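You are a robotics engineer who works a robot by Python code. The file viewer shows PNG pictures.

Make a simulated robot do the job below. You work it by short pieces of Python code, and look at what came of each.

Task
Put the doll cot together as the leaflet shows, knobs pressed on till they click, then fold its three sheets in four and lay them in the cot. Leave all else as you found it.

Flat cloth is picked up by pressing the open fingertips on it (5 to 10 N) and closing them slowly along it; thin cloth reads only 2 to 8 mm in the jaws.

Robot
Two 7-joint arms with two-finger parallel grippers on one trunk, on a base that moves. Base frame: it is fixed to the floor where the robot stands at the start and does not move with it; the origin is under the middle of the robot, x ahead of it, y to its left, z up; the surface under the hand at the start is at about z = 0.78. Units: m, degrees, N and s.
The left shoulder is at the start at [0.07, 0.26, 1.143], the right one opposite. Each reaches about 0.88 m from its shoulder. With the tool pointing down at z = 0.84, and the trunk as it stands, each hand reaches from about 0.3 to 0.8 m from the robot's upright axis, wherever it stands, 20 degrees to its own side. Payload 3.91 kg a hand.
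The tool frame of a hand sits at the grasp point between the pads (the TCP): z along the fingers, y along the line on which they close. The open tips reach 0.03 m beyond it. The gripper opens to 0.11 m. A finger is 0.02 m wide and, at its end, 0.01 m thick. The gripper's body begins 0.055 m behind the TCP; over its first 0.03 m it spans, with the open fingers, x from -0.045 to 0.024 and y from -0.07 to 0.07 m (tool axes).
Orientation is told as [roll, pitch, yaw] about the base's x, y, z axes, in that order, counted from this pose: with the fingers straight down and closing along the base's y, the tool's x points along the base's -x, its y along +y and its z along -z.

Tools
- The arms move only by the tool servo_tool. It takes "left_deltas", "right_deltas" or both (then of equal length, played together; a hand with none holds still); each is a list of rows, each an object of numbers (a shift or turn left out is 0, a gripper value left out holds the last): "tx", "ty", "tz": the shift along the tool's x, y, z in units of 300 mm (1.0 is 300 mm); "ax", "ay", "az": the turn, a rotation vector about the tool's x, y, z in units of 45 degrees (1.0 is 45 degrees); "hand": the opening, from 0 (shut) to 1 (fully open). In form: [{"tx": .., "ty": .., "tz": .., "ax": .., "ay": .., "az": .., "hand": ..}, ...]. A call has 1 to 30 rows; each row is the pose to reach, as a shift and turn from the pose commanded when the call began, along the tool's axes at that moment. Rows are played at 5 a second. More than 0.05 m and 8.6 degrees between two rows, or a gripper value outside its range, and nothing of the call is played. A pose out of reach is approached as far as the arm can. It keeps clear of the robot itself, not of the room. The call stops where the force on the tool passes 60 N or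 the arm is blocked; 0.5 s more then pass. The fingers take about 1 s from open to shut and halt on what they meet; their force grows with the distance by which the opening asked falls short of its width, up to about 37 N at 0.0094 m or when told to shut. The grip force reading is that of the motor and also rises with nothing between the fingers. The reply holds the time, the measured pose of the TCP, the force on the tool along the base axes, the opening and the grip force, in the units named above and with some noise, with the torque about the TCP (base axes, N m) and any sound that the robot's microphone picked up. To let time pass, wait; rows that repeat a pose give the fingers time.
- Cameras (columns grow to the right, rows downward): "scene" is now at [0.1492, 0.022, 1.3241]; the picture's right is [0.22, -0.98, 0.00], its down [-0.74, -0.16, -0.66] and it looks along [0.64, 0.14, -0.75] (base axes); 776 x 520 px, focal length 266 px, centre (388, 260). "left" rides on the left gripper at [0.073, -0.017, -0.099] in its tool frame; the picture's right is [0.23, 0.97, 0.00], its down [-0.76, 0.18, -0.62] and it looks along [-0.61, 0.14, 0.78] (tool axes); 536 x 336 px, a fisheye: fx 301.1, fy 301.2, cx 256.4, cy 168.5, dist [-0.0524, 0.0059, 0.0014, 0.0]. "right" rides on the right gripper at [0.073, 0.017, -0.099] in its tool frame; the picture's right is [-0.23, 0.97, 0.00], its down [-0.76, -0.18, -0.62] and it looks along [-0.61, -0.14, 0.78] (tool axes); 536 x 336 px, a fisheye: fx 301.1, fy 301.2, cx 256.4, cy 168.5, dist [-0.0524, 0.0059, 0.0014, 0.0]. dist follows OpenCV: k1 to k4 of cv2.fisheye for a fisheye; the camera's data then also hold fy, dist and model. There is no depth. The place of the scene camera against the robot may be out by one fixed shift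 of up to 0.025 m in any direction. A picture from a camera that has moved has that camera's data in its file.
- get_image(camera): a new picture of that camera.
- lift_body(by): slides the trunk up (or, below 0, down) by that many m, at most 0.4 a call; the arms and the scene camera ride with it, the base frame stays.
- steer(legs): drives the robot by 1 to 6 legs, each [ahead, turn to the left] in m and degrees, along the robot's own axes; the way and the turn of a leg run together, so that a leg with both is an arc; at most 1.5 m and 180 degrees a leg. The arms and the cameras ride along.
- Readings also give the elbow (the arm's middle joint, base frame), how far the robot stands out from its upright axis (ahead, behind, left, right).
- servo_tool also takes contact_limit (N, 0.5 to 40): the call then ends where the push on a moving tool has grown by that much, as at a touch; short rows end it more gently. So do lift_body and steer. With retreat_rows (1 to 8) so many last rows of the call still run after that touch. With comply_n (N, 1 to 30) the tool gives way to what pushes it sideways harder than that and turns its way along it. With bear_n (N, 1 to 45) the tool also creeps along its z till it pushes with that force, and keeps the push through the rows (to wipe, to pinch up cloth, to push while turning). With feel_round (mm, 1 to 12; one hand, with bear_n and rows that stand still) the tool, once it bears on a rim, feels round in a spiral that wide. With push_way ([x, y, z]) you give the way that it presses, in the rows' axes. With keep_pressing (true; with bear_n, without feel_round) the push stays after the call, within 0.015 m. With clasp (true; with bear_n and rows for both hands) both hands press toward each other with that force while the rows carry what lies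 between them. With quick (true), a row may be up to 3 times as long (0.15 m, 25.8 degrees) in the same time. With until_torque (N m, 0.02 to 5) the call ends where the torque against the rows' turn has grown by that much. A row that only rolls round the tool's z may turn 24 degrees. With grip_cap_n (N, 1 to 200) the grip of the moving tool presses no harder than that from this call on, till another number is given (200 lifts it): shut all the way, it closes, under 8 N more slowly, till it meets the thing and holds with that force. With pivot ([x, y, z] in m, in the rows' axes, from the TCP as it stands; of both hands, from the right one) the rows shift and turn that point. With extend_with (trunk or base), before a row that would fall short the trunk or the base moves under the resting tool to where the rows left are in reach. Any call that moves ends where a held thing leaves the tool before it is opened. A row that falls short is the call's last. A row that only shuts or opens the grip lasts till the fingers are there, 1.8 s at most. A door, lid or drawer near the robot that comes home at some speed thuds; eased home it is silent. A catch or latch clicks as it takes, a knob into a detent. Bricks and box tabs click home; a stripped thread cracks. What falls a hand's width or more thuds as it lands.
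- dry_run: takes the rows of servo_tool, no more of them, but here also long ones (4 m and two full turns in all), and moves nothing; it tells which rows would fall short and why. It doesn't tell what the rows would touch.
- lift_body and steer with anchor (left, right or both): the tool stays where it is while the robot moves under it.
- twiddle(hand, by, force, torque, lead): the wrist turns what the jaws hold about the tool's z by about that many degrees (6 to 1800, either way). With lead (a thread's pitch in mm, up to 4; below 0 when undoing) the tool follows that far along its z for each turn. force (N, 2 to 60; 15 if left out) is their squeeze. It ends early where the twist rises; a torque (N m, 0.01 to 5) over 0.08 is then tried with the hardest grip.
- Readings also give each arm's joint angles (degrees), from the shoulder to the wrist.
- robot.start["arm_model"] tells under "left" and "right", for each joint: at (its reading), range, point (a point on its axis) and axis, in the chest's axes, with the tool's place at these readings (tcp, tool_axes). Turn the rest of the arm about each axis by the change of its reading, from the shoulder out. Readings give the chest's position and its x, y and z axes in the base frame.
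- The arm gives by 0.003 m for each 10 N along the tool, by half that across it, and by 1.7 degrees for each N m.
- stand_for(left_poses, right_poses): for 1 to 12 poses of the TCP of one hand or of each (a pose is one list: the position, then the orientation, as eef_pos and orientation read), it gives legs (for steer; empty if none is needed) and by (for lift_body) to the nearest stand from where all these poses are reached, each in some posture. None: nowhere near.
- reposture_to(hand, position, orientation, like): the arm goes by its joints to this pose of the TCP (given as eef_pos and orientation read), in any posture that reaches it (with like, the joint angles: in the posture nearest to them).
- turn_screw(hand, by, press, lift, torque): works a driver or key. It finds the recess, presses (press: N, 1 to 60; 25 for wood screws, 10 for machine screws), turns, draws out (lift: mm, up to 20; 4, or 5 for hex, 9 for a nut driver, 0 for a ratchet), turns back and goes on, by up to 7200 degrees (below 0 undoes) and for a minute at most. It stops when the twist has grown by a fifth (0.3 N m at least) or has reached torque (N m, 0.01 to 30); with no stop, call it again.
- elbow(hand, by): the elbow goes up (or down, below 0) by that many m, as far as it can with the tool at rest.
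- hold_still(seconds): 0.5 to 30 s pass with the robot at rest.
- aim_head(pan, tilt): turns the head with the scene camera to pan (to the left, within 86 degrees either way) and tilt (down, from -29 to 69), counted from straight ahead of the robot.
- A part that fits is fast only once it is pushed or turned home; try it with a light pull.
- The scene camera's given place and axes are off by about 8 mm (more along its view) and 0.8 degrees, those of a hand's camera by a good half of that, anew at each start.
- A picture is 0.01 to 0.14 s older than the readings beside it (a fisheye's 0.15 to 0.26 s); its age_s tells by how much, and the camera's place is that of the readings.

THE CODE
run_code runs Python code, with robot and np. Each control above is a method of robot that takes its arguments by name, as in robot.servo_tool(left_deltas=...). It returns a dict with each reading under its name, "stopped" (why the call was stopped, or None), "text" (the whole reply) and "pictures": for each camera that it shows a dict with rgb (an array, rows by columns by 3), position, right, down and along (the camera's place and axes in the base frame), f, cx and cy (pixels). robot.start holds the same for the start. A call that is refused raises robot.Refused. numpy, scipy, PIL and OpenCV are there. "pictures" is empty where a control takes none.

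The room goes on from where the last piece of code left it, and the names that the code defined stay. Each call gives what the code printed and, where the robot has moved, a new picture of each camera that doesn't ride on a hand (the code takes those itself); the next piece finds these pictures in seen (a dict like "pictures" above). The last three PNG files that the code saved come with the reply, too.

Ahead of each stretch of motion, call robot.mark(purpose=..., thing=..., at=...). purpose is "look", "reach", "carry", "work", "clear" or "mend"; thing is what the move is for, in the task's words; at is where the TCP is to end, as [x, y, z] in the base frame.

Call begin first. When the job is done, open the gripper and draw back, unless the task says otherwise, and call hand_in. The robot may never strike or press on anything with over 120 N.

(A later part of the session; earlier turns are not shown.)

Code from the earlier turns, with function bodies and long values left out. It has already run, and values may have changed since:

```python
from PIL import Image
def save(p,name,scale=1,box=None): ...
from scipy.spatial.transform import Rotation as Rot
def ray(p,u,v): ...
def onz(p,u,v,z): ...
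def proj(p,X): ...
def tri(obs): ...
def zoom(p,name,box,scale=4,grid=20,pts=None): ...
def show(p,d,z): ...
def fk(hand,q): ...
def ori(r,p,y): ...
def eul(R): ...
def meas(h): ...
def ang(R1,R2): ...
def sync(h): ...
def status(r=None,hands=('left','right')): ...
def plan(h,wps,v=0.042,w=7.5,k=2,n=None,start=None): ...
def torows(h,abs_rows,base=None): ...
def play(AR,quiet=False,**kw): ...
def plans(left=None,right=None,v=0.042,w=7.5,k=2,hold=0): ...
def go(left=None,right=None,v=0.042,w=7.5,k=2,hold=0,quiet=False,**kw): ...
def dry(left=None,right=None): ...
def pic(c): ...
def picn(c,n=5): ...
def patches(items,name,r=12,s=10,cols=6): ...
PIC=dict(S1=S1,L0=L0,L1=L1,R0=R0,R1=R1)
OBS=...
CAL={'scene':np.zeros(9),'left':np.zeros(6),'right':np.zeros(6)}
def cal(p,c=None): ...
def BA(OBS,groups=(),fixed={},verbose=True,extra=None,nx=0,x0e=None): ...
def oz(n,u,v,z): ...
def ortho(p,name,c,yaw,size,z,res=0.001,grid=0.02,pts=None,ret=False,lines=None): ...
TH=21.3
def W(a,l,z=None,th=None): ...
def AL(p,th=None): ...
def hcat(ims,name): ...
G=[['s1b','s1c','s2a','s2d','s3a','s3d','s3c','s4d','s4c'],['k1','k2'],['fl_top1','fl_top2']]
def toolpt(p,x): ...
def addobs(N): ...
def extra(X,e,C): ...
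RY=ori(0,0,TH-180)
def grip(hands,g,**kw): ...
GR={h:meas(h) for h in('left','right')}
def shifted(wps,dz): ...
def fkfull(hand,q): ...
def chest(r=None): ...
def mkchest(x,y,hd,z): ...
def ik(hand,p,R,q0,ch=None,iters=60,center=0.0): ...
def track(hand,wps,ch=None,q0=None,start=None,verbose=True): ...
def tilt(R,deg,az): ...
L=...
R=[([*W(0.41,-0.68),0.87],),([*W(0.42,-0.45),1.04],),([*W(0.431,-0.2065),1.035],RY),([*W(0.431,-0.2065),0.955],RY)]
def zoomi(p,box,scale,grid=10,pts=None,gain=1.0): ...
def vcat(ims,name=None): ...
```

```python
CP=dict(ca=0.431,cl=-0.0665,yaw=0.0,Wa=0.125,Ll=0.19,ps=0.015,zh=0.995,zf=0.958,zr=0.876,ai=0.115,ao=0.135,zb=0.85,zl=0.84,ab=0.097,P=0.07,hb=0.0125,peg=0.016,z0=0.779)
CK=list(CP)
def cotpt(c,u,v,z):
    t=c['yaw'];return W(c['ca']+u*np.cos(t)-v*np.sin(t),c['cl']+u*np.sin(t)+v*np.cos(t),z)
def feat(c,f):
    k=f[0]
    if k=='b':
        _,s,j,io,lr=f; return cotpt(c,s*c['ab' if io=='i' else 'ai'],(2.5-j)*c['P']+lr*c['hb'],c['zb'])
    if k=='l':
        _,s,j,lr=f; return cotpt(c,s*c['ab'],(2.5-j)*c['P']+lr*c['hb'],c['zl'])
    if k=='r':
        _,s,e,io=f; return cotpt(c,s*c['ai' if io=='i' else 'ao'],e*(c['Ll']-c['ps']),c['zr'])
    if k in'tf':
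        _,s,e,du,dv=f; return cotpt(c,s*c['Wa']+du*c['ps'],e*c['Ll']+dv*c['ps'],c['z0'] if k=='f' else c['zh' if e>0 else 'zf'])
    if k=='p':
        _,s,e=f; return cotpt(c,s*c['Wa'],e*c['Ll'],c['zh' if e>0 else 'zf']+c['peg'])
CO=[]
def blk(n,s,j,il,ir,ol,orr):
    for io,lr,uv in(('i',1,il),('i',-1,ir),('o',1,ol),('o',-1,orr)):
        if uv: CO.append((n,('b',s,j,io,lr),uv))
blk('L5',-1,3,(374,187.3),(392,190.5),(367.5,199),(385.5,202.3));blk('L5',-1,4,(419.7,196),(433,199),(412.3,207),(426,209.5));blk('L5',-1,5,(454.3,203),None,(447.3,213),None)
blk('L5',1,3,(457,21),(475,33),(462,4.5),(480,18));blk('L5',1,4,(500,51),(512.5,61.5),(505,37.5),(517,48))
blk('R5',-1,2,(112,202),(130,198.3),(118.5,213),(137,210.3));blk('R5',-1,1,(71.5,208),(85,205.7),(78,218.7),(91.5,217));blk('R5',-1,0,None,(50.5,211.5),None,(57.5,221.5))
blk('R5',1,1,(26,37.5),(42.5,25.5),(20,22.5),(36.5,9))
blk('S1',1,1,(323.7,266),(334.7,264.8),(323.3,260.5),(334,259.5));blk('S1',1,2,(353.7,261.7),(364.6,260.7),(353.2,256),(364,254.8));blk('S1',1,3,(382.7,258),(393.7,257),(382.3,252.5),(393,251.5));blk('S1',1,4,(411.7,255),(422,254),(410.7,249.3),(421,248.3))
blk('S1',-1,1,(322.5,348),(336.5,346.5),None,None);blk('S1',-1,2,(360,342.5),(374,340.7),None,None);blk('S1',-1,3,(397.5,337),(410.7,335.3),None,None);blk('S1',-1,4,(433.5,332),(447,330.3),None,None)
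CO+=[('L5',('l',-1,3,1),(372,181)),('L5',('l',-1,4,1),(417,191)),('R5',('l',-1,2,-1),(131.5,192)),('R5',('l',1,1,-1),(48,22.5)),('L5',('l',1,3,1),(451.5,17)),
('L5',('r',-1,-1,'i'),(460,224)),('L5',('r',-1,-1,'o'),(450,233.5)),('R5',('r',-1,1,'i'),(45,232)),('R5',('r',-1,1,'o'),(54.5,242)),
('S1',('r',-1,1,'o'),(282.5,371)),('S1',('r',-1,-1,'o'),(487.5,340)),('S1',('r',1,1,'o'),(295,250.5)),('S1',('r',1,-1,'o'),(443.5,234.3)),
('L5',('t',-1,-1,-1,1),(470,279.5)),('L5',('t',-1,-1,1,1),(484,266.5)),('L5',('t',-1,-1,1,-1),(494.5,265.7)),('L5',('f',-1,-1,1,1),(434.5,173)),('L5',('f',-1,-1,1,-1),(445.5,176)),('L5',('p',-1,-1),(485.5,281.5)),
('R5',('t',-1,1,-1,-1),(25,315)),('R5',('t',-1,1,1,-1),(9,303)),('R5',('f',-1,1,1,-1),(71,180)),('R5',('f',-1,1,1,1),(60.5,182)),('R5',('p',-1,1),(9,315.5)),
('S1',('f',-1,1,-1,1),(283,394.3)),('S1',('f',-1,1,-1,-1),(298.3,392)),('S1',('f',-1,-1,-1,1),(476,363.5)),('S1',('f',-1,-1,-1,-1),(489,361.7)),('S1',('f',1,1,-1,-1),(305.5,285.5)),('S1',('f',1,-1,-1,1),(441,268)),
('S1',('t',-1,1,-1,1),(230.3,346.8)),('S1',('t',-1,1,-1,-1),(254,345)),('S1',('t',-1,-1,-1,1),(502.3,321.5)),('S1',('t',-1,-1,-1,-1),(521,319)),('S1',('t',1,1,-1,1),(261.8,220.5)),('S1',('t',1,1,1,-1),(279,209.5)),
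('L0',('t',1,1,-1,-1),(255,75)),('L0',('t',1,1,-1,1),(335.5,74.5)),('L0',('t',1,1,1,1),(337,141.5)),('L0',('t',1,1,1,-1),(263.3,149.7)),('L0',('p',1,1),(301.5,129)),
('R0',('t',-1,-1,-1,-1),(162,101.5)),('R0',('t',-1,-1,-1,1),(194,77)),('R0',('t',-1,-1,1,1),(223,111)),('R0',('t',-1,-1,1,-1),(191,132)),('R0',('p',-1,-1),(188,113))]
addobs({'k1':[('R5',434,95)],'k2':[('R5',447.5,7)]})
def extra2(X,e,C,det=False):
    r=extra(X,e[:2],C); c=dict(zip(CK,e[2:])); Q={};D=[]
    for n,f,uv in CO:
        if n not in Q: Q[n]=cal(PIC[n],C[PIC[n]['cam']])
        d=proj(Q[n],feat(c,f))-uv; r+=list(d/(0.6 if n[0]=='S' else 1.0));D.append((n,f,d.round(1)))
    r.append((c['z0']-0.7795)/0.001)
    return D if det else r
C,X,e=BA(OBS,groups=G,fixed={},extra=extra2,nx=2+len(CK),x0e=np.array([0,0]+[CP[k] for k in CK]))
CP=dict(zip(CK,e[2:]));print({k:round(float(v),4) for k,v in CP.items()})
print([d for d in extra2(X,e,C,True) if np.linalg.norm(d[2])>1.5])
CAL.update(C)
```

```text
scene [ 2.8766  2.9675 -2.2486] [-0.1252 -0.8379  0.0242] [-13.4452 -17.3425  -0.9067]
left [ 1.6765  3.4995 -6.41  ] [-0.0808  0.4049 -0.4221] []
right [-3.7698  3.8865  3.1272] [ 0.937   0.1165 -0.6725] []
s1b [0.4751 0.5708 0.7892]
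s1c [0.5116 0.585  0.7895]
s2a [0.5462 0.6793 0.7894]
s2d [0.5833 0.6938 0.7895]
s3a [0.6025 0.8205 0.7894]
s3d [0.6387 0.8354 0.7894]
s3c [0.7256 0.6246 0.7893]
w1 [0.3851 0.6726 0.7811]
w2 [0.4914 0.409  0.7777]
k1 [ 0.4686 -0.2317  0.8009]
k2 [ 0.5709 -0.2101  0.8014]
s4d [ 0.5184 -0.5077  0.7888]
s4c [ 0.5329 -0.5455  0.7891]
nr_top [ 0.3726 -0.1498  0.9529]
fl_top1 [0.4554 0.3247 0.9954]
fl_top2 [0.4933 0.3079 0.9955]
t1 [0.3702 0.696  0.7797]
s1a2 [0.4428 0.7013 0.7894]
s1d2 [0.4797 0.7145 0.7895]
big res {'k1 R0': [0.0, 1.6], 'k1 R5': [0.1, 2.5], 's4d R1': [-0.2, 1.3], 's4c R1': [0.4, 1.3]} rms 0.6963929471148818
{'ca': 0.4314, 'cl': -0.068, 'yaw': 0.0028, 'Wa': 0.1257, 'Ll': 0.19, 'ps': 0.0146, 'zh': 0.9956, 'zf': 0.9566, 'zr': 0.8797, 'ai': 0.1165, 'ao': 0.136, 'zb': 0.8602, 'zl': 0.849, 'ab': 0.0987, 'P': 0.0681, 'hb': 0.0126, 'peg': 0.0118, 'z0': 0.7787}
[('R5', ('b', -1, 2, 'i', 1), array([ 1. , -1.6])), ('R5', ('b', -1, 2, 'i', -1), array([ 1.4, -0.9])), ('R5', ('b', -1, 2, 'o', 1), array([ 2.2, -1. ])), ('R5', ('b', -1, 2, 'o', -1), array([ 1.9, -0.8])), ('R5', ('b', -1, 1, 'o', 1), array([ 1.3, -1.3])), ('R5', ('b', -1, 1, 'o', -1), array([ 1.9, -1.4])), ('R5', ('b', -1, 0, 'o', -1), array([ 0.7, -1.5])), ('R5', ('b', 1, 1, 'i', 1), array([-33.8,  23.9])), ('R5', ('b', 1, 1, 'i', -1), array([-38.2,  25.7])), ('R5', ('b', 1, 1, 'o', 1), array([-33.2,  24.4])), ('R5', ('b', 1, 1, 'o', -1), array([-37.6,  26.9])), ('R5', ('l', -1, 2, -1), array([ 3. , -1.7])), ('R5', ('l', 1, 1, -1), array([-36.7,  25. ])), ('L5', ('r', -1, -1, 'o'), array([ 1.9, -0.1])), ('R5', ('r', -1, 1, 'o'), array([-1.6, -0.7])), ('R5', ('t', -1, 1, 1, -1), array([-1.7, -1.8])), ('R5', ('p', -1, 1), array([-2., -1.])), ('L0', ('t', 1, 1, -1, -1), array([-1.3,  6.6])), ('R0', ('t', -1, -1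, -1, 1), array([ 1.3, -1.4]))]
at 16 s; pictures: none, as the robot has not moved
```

```python
CO=[(n,(f[:2]+(2,)+f[3:]) if n=='R5' and f[0] in'bl' and f[1]==1 else f,uv) for n,f,uv in CO if not(n=='L0' and uv==(255,75))]
def refit(v=False):
    global CP,X
    C,X,e=BA(OBS,groups=G,fixed={},extra=extra2,nx=2+len(CK),x0e=np.array([0,0]+[CP[k] for k in CK]),verbose=v)
    CP=dict(zip(CK,e[2:]));print({k:round(float(v),4) for k,v in CP.items()})
    print([d for d in extra2(X,e,C,True) if np.linalg.norm(d[2])>1.5])
    CAL.update(C)
refit(True)
def intool(p,X_): return p[1].T@(X_-p[0])
for nm,h,obs in [('R slat near-left top','right',[('L5',455.5,265)]),('R slat near-right top','right',[('L5',474.5,265)]),('L slat near-right top','left',[('R5',47,284)]),('L slat near-left top','left',[('R5',29,282)])]:
    n,u,v=obs[0];z=meas(h)[0][2]+(0.7893-GR[h][0][2]); print(nm,intool(meas(h),oz(n,u,v,z)))
it=[]
for h in('left','right'):
    for sx in(-1,1):
        for sy in(-1,1):
            Xs=meas(h)[0]+meas(h)[1]@np.array([sx*.1135,sy*.02,GR[h][0][2]-0.7893])
            it.append((f'{h}{sx}{sy}',PIC['S5'],*proj(cal(PIC['S5']),Xs)))
            if sx<0:
                n='R5' if h=='left' else 'L5'; it.append((f'{n}{sx}{sy}',PIC[n],*proj(cal(PIC[n]),Xs)))
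patches(it,'a.png',r=10,s=10)
```

```text
scene [ 2.4517  2.723  -2.398 ] [-0.2081 -0.6595  0.0692] [-13.5157 -14.5583   0.1083]
left [ 3.1744  2.871  -6.485 ] [-0.2232  0.1911 -0.2413] []
right [-2.8718  0.0427  2.2814] [-0.0445 -0.0066 -0.1509] []
s1b [0.4757 0.5713 0.7895]
s1c [0.5122 0.5854 0.7898]
s2a [0.547  0.6794 0.7896]
s2d [0.584  0.6939 0.7896]
s3a [0.6036 0.8201 0.7896]
s3d [0.6399 0.8348 0.7896]
s3c [0.7258 0.624  0.7895]
w1 [0.386  0.6737 0.781 ]
w2 [0.4918 0.4098 0.778 ]
k1 [ 0.4685 -0.2314  0.8013]
k2 [ 0.5715 -0.211   0.8016]
s4d [ 0.5173 -0.5082  0.7892]
s4c [ 0.5317 -0.5462  0.7895]
nr_top [ 0.3702 -0.1469  0.9564]
fl_top1 [0.4545 0.3252 0.9969]
fl_top2 [0.4917 0.3086 0.997 ]
t1 [0.3711 0.6972 0.7795]
s1a2 [0.4436 0.7022 0.7896]
s1d2 [0.4804 0.7152 0.7897]
big res {'k2 R5': [-0.2, -2.3]} rms 0.5397329949866178
{'ca': 0.431, 'cl': -0.0665, 'yaw': 0.0011, 'Wa': 0.1252, 'Ll': 0.1899, 'ps': 0.0144, 'zh': 0.9966, 'zf': 0.9574, 'zr': 0.8808, 'ai': 0.115, 'ao': 0.1354, 'zb': 0.8623, 'zl': 0.8526, 'ab': 0.0977, 'P': 0.0682, 'hb': 0.0125, 'peg': 0.0112, 'z0': 0.7795}
[('L5', ('l', 1, 3, 1), array([-0.5,  1.8])), ('L5', ('r', -1, -1, 'o'), array([ 1.8, -0.2])), ('R0', ('t', -1, -1, -1, 1), array([ 1.4, -0.7]))]
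R slat near-left top [-0.1125 -0.0194  0.0212]
R slat near-right top [-0.1135  0.0216  0.0212]
L slat near-right top [-0.1123  0.0194  0.0217]
L slat near-left top [-0.1127 -0.0193  0.0217]
at 16 s; pictures: a.png
```

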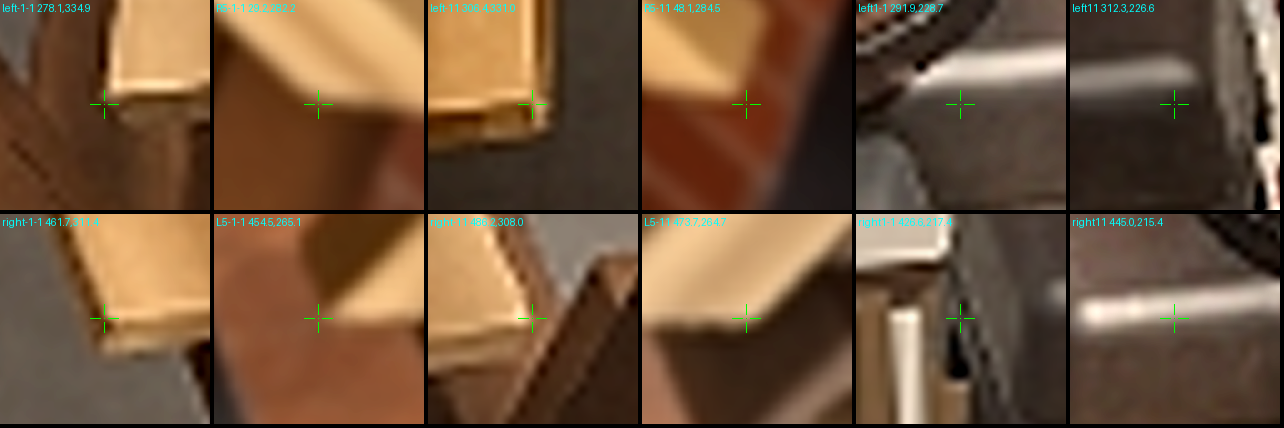

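```python
def notch(j): return cotpt(CP,-0.0004,(3-j)*CP['P'],0)[:2]
RY=ori(0,0,TH-180+np.degrees(CP['yaw']))
def err(h,p,R):
    m=meas(h);print(h,'err a,l,z mm',(AL(m[0]-np.array(p))*1000).round(1),'rot',np.degrees(Rot.from_matrix(m[1]@R.T).as_rotvec()).round(2))
sync('left');sync('right')
robot.mark(purpose='carry',thing='slats',at=[*notch(1),0.884])
go(left=[([*notch(1),0.921],RY)],right=[([*notch(5),0.921],RY)],v=0.025,k=1.5)
err('left',[*notch(1),0.921],RY);err('right',[*notch(5),0.921],RY)
PIC['S6']=picn('scene',3);PIC['L6']=picn('left',2);PIC['R6']=picn('right',2)
vcat([zoomi(PIC['S6'],(260,220,520,380),5,gain=1.3)],'c.png')
hcat([zoomi(PIC['L6'],(386,0,536,336),4,gain=1.4),zoomi(PIC['R6'],(0,0,150,336),4,gain=1.4)],'b.png')
```

```text
t 17.4 stopped: None base [-0.0014, -0.0039, 0.0] chest z 1.1361
  left [0.3764, 0.2205, 0.9209] [-0.1, 0.1, -158.7] F [0.0, -0.1, -0.6] T [0.02, 0.0, 0.0] w 0.039 gf 25.0 q [122.4, 29.6, -124.0, 139.1, -58.8, 6.6, 34.1] el [0.368, 0.425, 1.305]
  right [0.475, -0.0331, 0.9206] [0.0, -0.2, -158.7] F [-0.1, -0.1, -1.0] T [0.01, -0.01, 0.01] w 0.039 gf 24.8 q [113.6, 2.7, -114.2, 102.7, -62.6, 18.3, -12.0] el [0.423, -0.25, 1.276]
  >> left joints allow a turn about the tool's z of: [200.0, -140.0] | right joints allow a turn about the tool's z of: [190.0, -170.0]
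left err a,l,z mm [ 0.3 -1.2 -0.1] rot [ 0.13 -0.06 -0.06]
right err a,l,z mm [-0.2 -0.4 -0.4] rot [-0.07  0.19 -0.06]
at 17 s; pictures: scene, c.png, b.png
```

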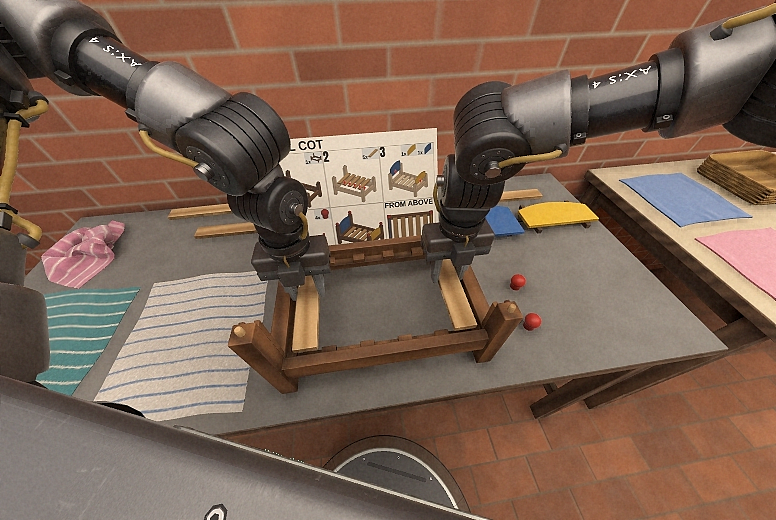

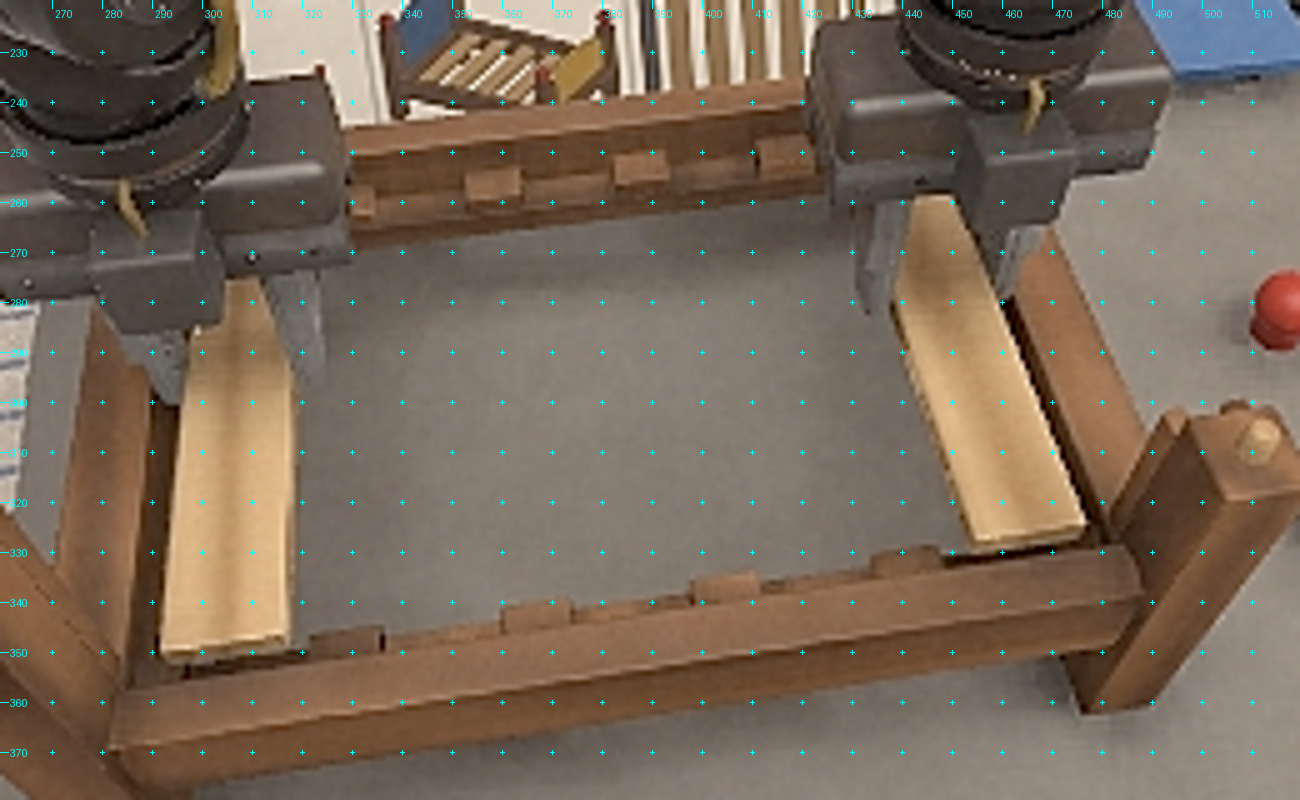

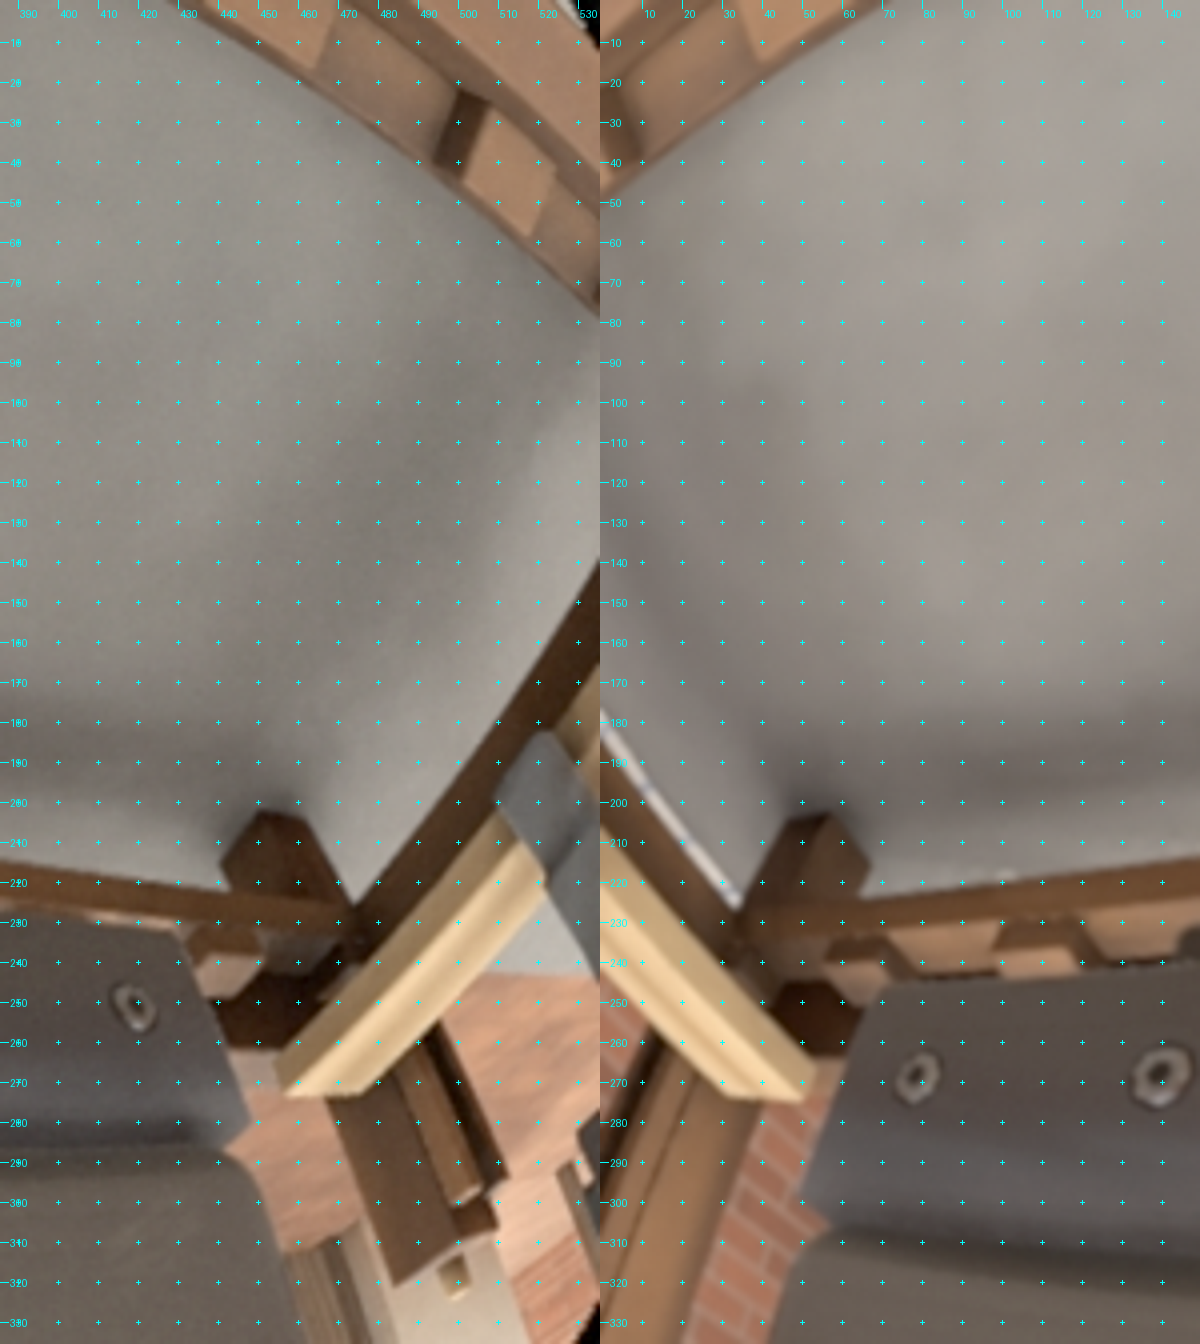

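```python
sync('left');sync('right')
r=go(left=[([*notch(1),0.912],RY),([*notch(1),0.8825],RY)],right=[([*notch(5),0.912],RY),([*notch(5),0.8825],RY)],v=0.005,k=0,contact_limit=4)
err('left',[*notch(1),0.8842],RY);err('right',[*notch(5),0.8842],RY)
PIC['S6']=picn('scene',3);PIC['L6']=picn('left',2);PIC['R6']=picn('right',2)
vcat([zoomi(PIC['S6'],(260,220,520,380),5,gain=1.3)],'c.png')
hcat([zoomi(PIC['L6'],(386,170,536,336),4,gain=1.4),zoomi(PIC['R6'],(0,170,150,336),4,gain=1.4)],'b.png')
```

```text
t 19.8 stopped: stopped in row 8 (left hand): the force on the tool changed by as much as was asked; the commanded pose now lies on the row's line, as far along as the tool got base [-0.0014, -0.0039, 0.0] chest z 1.1361
  left [0.3754, 0.2224, 0.8861] [0.2, 0.0, -158.6] F [-0.1, -0.6, 0.8] T [0.07, 0.03, 0.04] w 0.039 gf 24.9 q [116.7, 29.5, -125.4, 138.3, -58.7, 0.3, 33.0] el [0.384, 0.425, 1.273]
  right [0.4762, -0.0325, 0.8859] [0.1, -0.1, -158.7] F [-0.2, -0.1, 0.5] T [-0.01, -0.03, 0.0] w 0.039 gf 25.2 q [109.7, 2.0, -116.0, 101.6, -61.6, 14.5, -12.5] el [0.432, -0.245, 1.251]
  >> left joints allow a turn about the tool's z of: [200.0, -140.0] | right joints allow a turn about the tool's z of: [190.0, -170.0] | stopped in row 8 (left hand): the force on the tool changed by as much as was asked; the commanded pose now lies on the row's line, as far along as the tool got
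left err a,l,z mm [0.1 0.9 1.9] rot [-0.19 -0.07  0.04]
right err a,l,z mm [ 1.1 -0.3  1.7] rot [-0.13  0.06 -0.06]
at 20 s; pictures: scene, c.png, b.png
```

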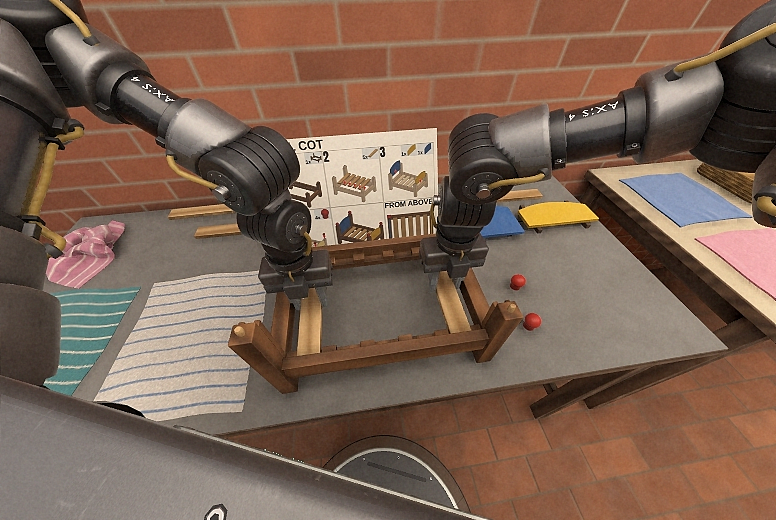

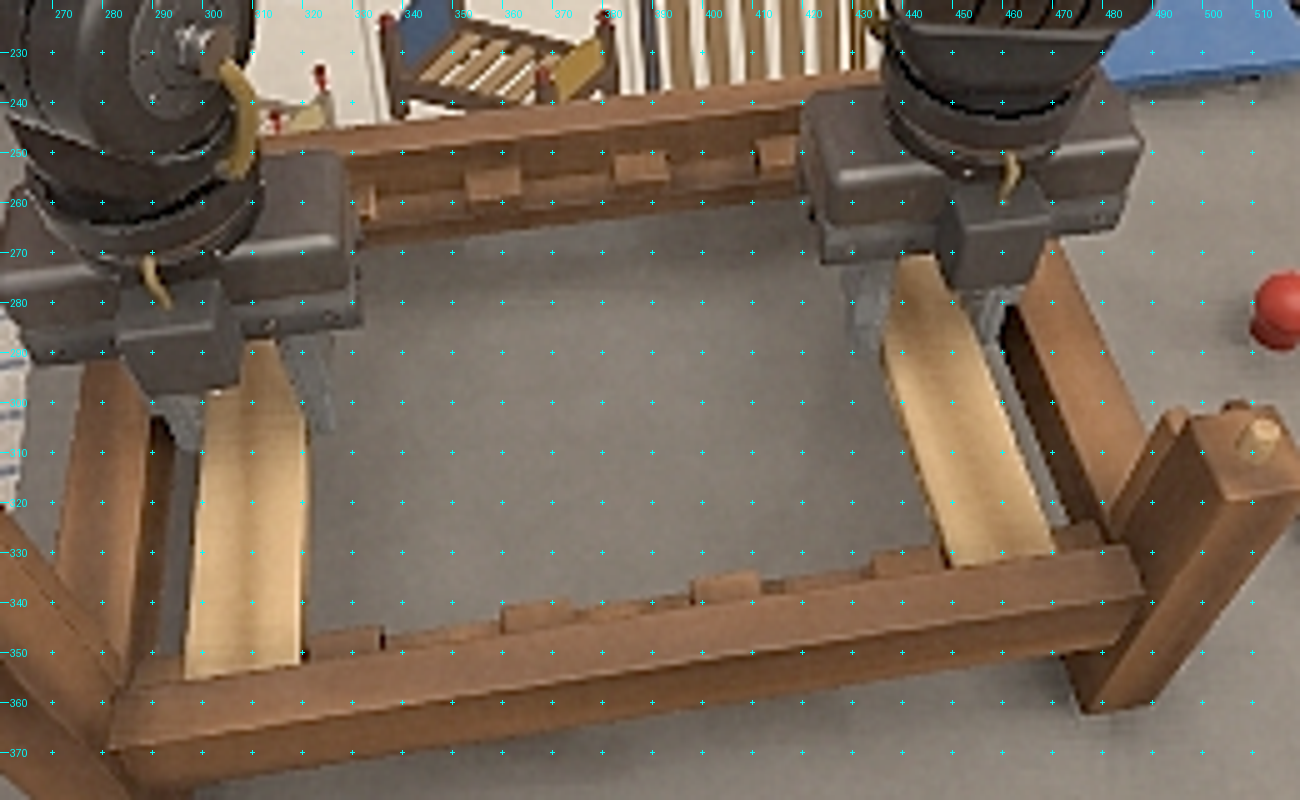

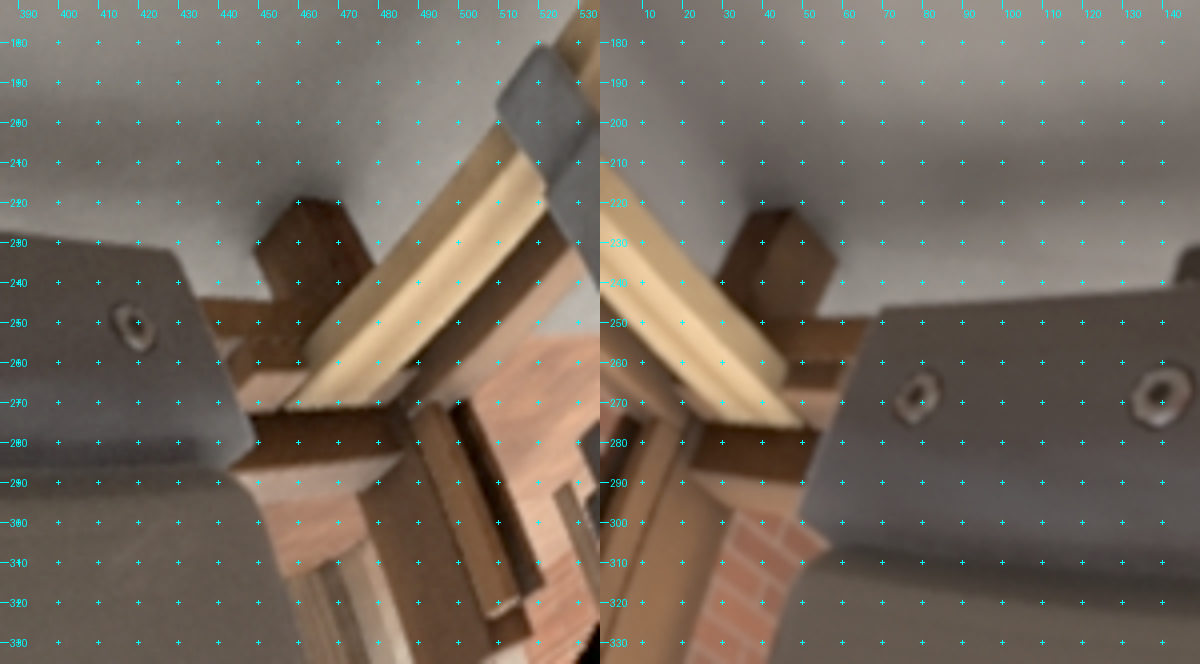

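```python
CP['zl']=0.8545
def campose(h,p,R):
    # mount from a real picture
    ref=PIC['L5' if h=='left' else 'R5'];q=dict(cal(ref));p0,R0_=ref['tool']
    q['position']=p+R@R0_.T@(q['position']-p0)
    for k in('right','down','along'): q[k]=R@R0_.T@q[k]
    return q
for h,p,R in [('left',W(0.44,0.25,1.06),ori(0,0,-80)),('left',W(0.44,0.25,1.06),ori(0,0,-100)),('right',W(0.43,-0.40,1.04),ori(0,0,-249)),('right',W(0.43,-0.40,1.04),tilt(ori(0,0,-235),-15,0)),('right',W(0.43,-0.40,1.04),ori(0,0,-225))]:
    q=campose(h,p,R);print(h,eul(R).round(),[proj(q,[0.1,0,z]).round() for z in(0.4,0.6,0.8,0.95)])
for hd,(x,y),z in [(0,(0.1,0),1.08),(0,(0.1,0),1.137),(-10,(0.1,-0.01),1.10),(0,(0.12,0),1.1)]:
    for t in(0,12):
        q,e,a,el=ik('left',W(0.880,0.431,0.812),tilt(ori(0,0,-68.7),t,111.3),[95,60,-120,40,-65,15,15],mkchest(x,y,hd,z),center=0.05);print(hd,x,z,t,q.round(),round(e,4),round(a,1))
```

```text
left [  0.   0. -80.] [array([135.,  99.]), array([108., 136.]), array([ 73., 191.]), array([ 42., 251.])]
left [   0.    0. -100.] [array([175., 128.]), array([159., 170.]), array([137., 231.]), array([118., 293.])]
right [  0.   0. 111.] [array([397., 106.]), array([427., 144.]), array([464., 201.]), array([496., 260.])]
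right [ 12.  -9. 124.] [array([312.,  94.]), array([341., 133.]), array([379., 190.]), array([413., 246.])]
right [  0.   0. 135.] [array([344., 144.]), array([361., 189.]), array([383., 252.]), array([400., 314.])]
0 0.1 1.08 0 [  89.   39. -146.    8.  -68.   56.    5.] 0.0221 5.1
0 0.1 1.08 12 [  90.   37. -146.   11.  -70.   43.    6.] 0.0169 3.6
0 0.1 1.137 0 [  81.   39. -146.    6.  -57.   59.   14.] 0.0226 4.6
0 0.1 1.137 12 [  82.   36. -146.    9.  -63.   46.   12.] 0.0177 3.6
-10 0.1 1.1 0 [  84.   53. -146.    6.  -65.   59.    2.] 0.0155 3.6
-10 0.1 1.1 12 [  88.   51. -146.   12.  -68.   43.    4.] 0.005 1.3
0 0.12 1.1 0 [  87.   41. -146.    9.  -66.   56.    5.] 0.0142 3.2
0 0.12 1.1 12 [  88.   38. -146.   13.  -69.   42.    7.] 0.0063 1.4
at 20 s; pictures: none, as the robot has not moved
```

```python
sync('left');sync('right')
L=[([*notch(1),0.94],None,0.45),([*notch(1),1.06],RY,0.6),([*W(0.44,0.16),1.07],ori(0,0,-125)),([*W(0.46,0.24),1.05],tilt(ori(0,0,-80),5,80))]
R=[([*notch(5),0.94],None,0.45),([*notch(5),1.035],RY,0.6),([*W(0.44,-0.30),1.04],ori(0,0,-205)),([*W(0.45,-0.40),1.03],ori(0,0,-245))]
robot.mark(purpose='clear',thing='slats',at=[*W(0.46,0.24),1.05])
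grip(['left','right'],0.43,quiet=True)
dry(left=L,right=R)
go(left=L,right=R)
PIC['S7']=picn('scene',3);PIC['L7']=picn('left',3);PIC['R7']=picn('right',3)
save(PIC['L7'],'l.png',2.5);save(PIC['R7'],'r.png',2.5)
```

```text
18 rows: every row is in reach
t 24.6 stopped: None base [-0.0014, -0.0039, 0.0] chest z 1.137
  left [0.3422, 0.3905, 1.0503] [1.8, 4.8, -80.2] F [0.5, -0.1, -0.1] T [0.02, 0.07, 0.0] w 0.0659 gf 0.0 q [153.2, 56.3, -129.5, 139.9, -82.0, 30.2, 82.6] el [0.191, 0.562, 1.333]
  right [0.5638, -0.2098, 1.0292] [-0.2, 0.0, 115.0] F [0.0, 0.1, -0.3] T [-0.01, -0.01, 0.0] w 0.0651 gf 0.1 q [123.9, 21.2, -119.8, 90.7, -73.3, 31.0, 40.8] el [0.38, -0.372, 1.326]
  >> left joints allow a turn about the tool's z of: [250.0, -90.0] | right joints allow a turn about the tool's z of: [130.0, -220.0]
at 25 s; pictures: scene, l.png, r.png
```

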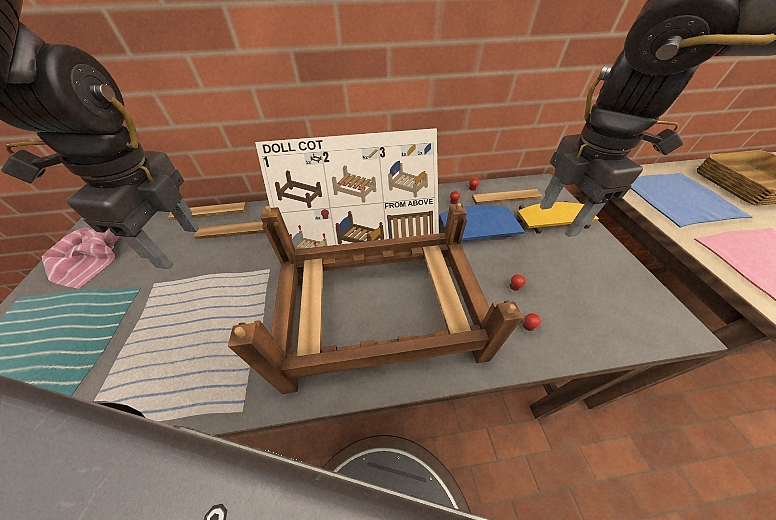

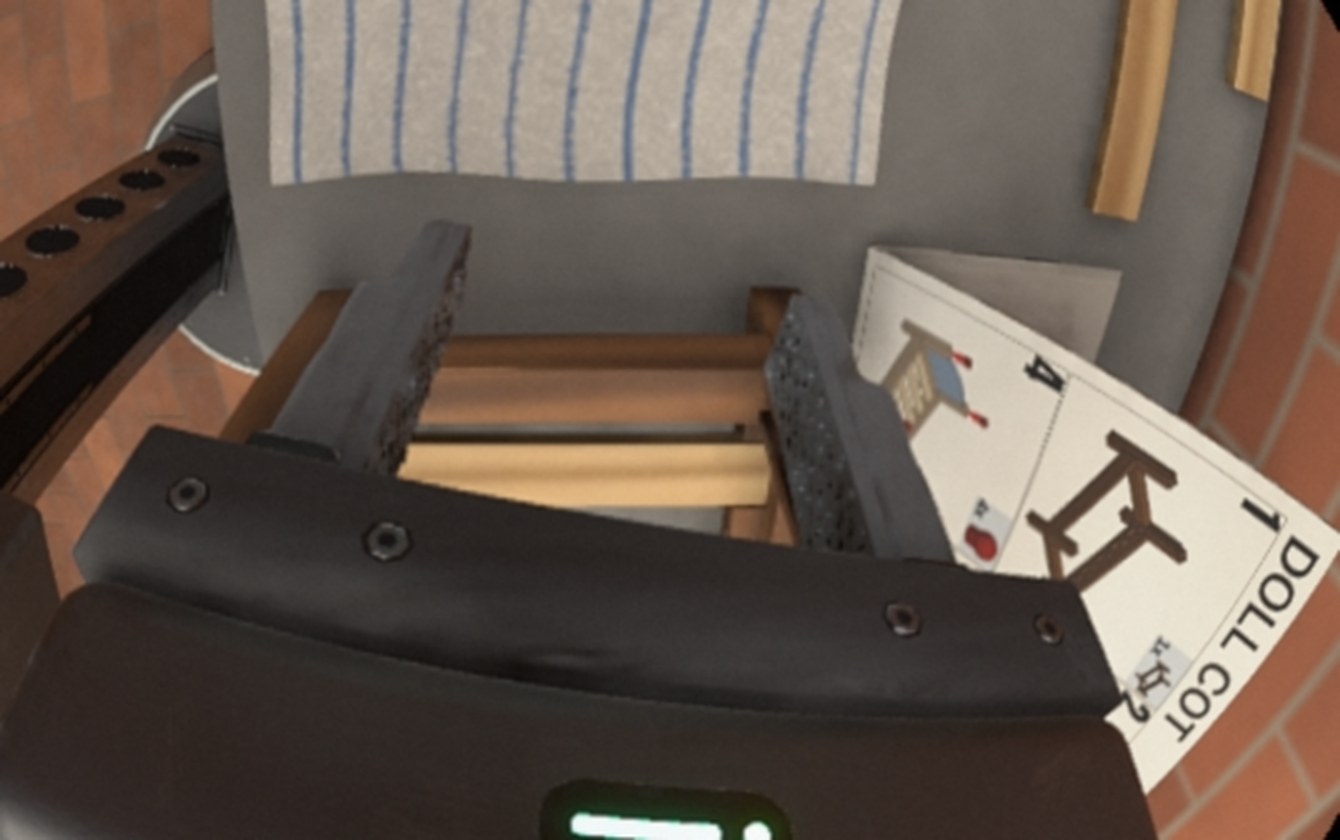

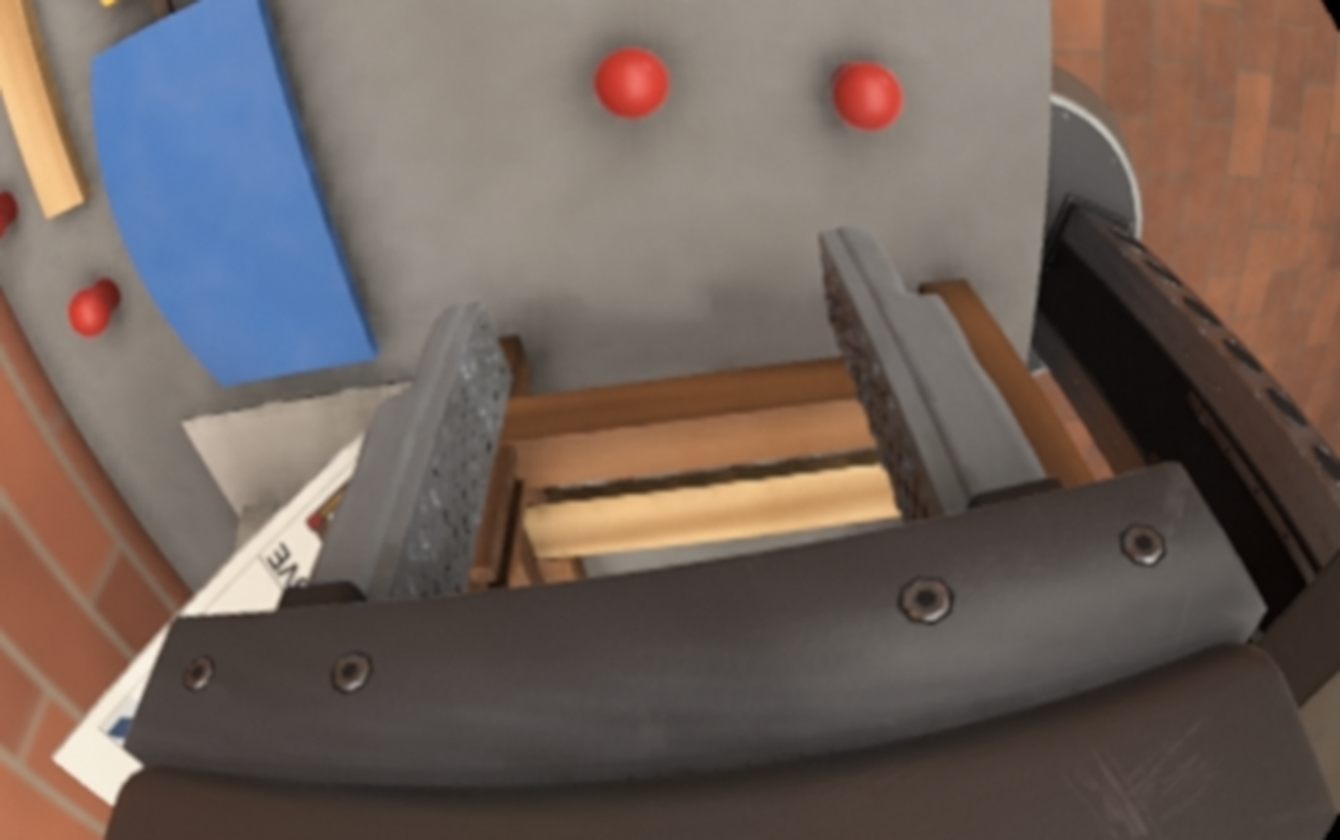

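```python
def bearing(n,u,v):
    o,d=ray(cal(PIC[n]),u,v); return o,d
for n,pts in [('L7',[(86,62),(40,97),(0,128),(90,100),(10,198),(14,204),(0,198),(32,240)]),('R7',[(430,82),(480,140),(525,215),(415,125),(445,185),(500,258),(535,222),(520,282),(505,258)])]:
    for u,v in pts:
        o,d=bearing(n,u,v);print(n,(u,v),'at y=±.09:',(o+d*((0.09*(1 if n[0]=='L' else -1)-o[1])/d[1])).round(3),' y=±.14:',(o+d*((0.14*(1 if n[0]=='L' else -1)-o[1])/d[1])).round(3),' y=0',(o+d*(-o[1]/d[1])).round(3))
print('leaflet TL',AL(tri([(cal(PIC['S1']),256.5,144.5),(cal(PIC['L7']),537,218)])[0]),'TR',AL(tri([(cal(PIC['S1']),436.7,131),(cal(PIC['R7']),21,303)])[0]))
print('leaflet feet',AL(oz('L7',347.5,98,0.78)),AL(oz('L7',448,108,0.78)),AL(oz('R7',73,169,0.78)))
for nm,s,r_ in [('blue near right',(522.5,232.5),None),('blue far right',(507,208.5),(36.5,24)),('blue far left',(438.7,215),(89,154)),('k3',(454.3,197),(36,125)),('s5 near left',(475.7,203),(33.5,80)),('s5 far left',(471.7,195.8),(19.5,87))]:
    if r_: t=tri([(cal(PIC['S1']),*s),(cal(PIC['R7']),*r_)]);print(nm,AL(t[0]),t[1])
ortho(PIC['R7'],'a.png',W(0.66,-0.40),TH,(0.55,0.35),0.803,res=0.0005)
```

```text
L7 (86, 62) at y=±.09: [-0.098  0.09   0.258]  y=±.14: [-0.041  0.14   0.382]  y=0 [-0.2    0.     0.034]
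L7 (40, 97) at y=±.09: [-0.084  0.09   0.562]  y=±.14: [-0.029  0.14   0.644]  y=0 [-0.183  0.     0.413]
L7 (0, 128) at y=±.09: [-0.09   0.09   0.729]  y=±.14: [-0.034  0.14   0.789]  y=0 [-0.19   0.     0.623]
L7 (90, 100) at y=±.09: [0.044 0.09  0.5  ]  y=±.14: [0.081 0.14  0.591]  y=0 [-0.023  0.     0.337]
L7 (10, 198) at y=±.09: [0.058 0.09  0.884]  y=±.14: [0.093 0.14  0.922]  y=0 [-0.006  0.     0.816]
L7 (14, 204) at y=±.09: [0.072 0.09  0.892]  y=±.14: [0.105 0.14  0.929]  y=0 [0.011 0.    0.825]
L7 (0, 198) at y=±.09: [0.04  0.09  0.894]  y=±.14: [0.078 0.14  0.93 ]  y=0 [-0.028  0.     0.827]
L7 (32, 240) at y=±.09: [0.135 0.09  0.939]  y=±.14: [0.16 0.14 0.97]  y=0 [0.091 0.    0.885]
R7 (430, 82) at y=±.09: [-0.121 -0.09   0.185]  y=±.14: [ 0.061 -0.14   0.429]  y=0 [-0.45   0.    -0.255]
R7 (480, 140) at y=±.09: [-0.053 -0.09   0.604]  y=±.14: [ 0.112 -0.14   0.739]  y=0 [-0.35  0.    0.36]
R7 (525, 215) at y=±.09: [ 0.016 -0.09   0.884]  y=±.14: [ 0.163 -0.14   0.947]  y=0 [-0.248  0.     0.771]
R7 (415, 125) at y=±.09: [ 0.218 -0.09   0.655]  y=±.14: [ 0.313 -0.14   0.777]  y=0 [0.048 0.    0.435]
R7 (445, 185) at y=±.09: [ 0.253 -0.09   0.843]  y=±.14: [ 0.339 -0.14   0.917]  y=0 [0.099 0.    0.711]
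R7 (500, 258) at y=±.09: [ 0.211 -0.09   0.983]  y=±.14: [ 0.307 -0.14   1.02 ]  y=0 [0.037 0.    0.916]
R7 (535, 222) at y=±.09: [-0.017 -0.09   0.901]  y=±.14: [ 0.138 -0.14   0.959]  y=0 [-0.298  0.     0.795]
R7 (520, 282) at y=±.09: [ 0.184 -0.09   1.026]  y=±.14: [ 0.288 -0.14   1.052]  y=0 [-0.002  0.     0.98 ]
R7 (505, 258) at y=±.09: [ 0.196 -0.09   0.983]  y=±.14: [ 0.297 -0.14   1.02 ]  y=0 [0.016 0.    0.917]
leaflet TL [0.7558 0.1664 1.0446] TR [ 0.7561 -0.2541  1.043 ]
leaflet feet [0.6098 0.1674 0.78  ] [0.8009 0.1683 0.78  ] [ 0.7999 -0.2518  0.78  ]
blue far right [ 0.7243 -0.5014  0.8034] [0.2, 0.2]
blue far left [ 0.7303 -0.2858  0.8001] [0.8, 0.8]
k3 [ 0.8079 -0.3594  0.8024] [0.8, 0.8]
s5 near left [ 0.7834 -0.4263  0.7887] [0.8, 0.8]
s5 far left [ 0.8213 -0.4265  0.7894] [1.2, 1.2]
at 25 s; pictures: a.png
```

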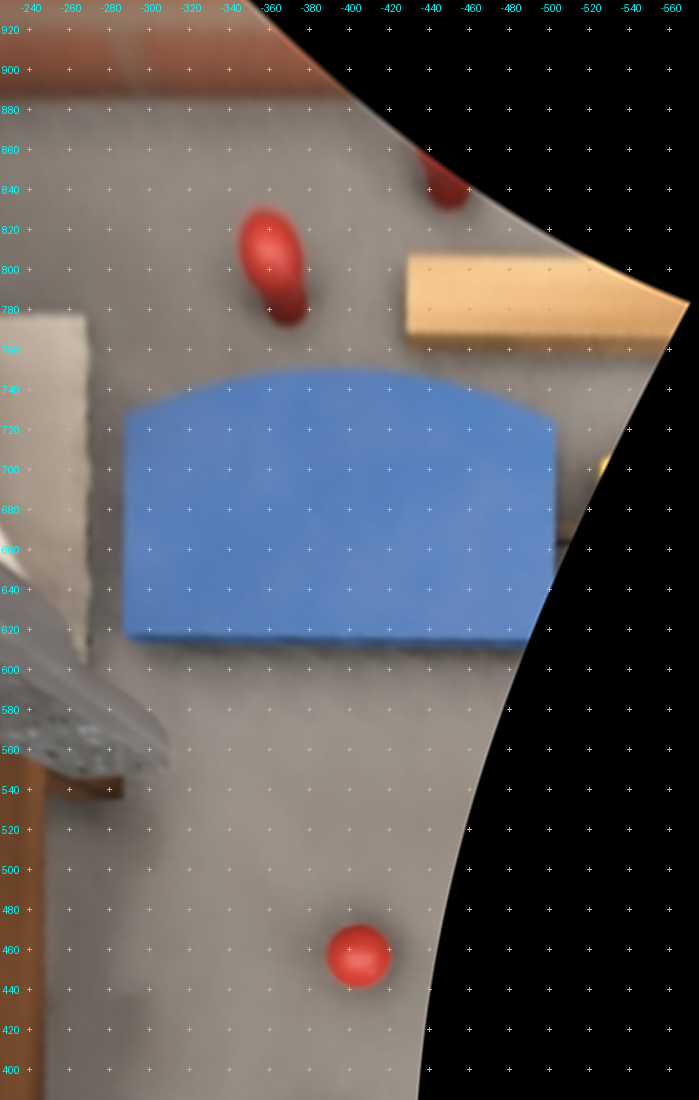

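```python
hcat([zoomi(PIC['L7'],(0,0,130,336),3.2,grid=20,gain=2.0),zoomi(PIC['R7'],(400,0,536,336),3.2,grid=20,gain=2.0)],'a.png')
for cz in(1.08,1.137,1.2,1.25,1.3):
    out=[]
    for az in(20,45,70):
        best=0
        for d in np.arange(0.56,0.70,0.01):
            p=[0.07+d*np.cos(np.radians(az)),0.26+d*np.sin(np.radians(az)),0.812]
            q,e,a,el=ik('left',p,ori(0,0,-60),[90,az,-140,35,-60,40,10],mkchest(0,0,0,cz),iters=40)
            if e<0.0006 and a<0.2: best=d;bq=q
            else: break
        out.append((az,round(best,2),bq.round().tolist()))
    print(cz,out)
r=robot.stand_for(left_poses=[[*W(0.88,0.431,0.812),0,0,-68.7]]);print(r['text'])
r=robot.stand_for(right_poses=[[*W(0.803,-0.54,0.812),0,0,111.3]]);print(r['text'])
```

```text
1.08 [(20, np.float64(0.64), [95.0, 20.0, -146.0, 23.0, -67.0, 51.0, 42.0]), (45, np.float64(0.63), [100.0, 49.0, -141.0, 31.0, -70.0, 40.0, 16.0]), (70, np.float64(0.56), [38.0, 95.0, -48.0, 65.0, -83.0, 8.0, 2.0])]
1.137 [(20, np.float64(0.64), [89.0, 20.0, -146.0, 22.0, -59.0, 50.0, 47.0]), (45, np.float64(0.64), [88.0, 45.0, -146.0, 22.0, -59.0, 51.0, 22.0]), (70, np.float64(0.65), [72.0, 64.0, -146.0, 6.0, -52.0, 68.0, 2.0])]
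1.2 [(20, np.float64(0.63), [81.0, 19.0, -144.0, 16.0, -55.0, 49.0, 48.0]), (45, np.float64(0.63), [80.0, 45.0, -139.0, 21.0, -53.0, 47.0, 26.0]), (70, np.float64(0.66), [59.0, 66.0, -146.0, 10.0, -13.0, 68.0, 38.0])]
1.25 [(20, np.float64(0.62), [75.0, 18.0, -145.0, 15.0, -47.0, 49.0, 54.0]), (45, np.float64(0.63), [70.0, 41.0, -146.0, 12.0, -37.0, 56.0, 40.0]), (70, np.float64(0.64), [54.0, 64.0, -137.0, 14.0, -20.0, 60.0, 31.0])]
1.3 [(20, np.float64(0.6), [70.0, 18.0, -141.0, 15.0, -45.0, 44.0, 54.0]), (45, np.float64(0.61), [64.0, 41.0, -141.0, 13.0, -34.0, 51.0, 41.0]), (70, np.float64(0.62), [45.0, 62.0, -130.0, 14.0, -16.0, 56.0, 34.0])]
legs: [[0.0, 56.3], [0.2704, 0.0], [0.0, -56.3]]
by: 0.1
legs: [[0.0, -14.0], [0.3092, 0.0], [0.0, 44.0]]
by: 0.1
at 25 s; pictures: scene, a.png
```

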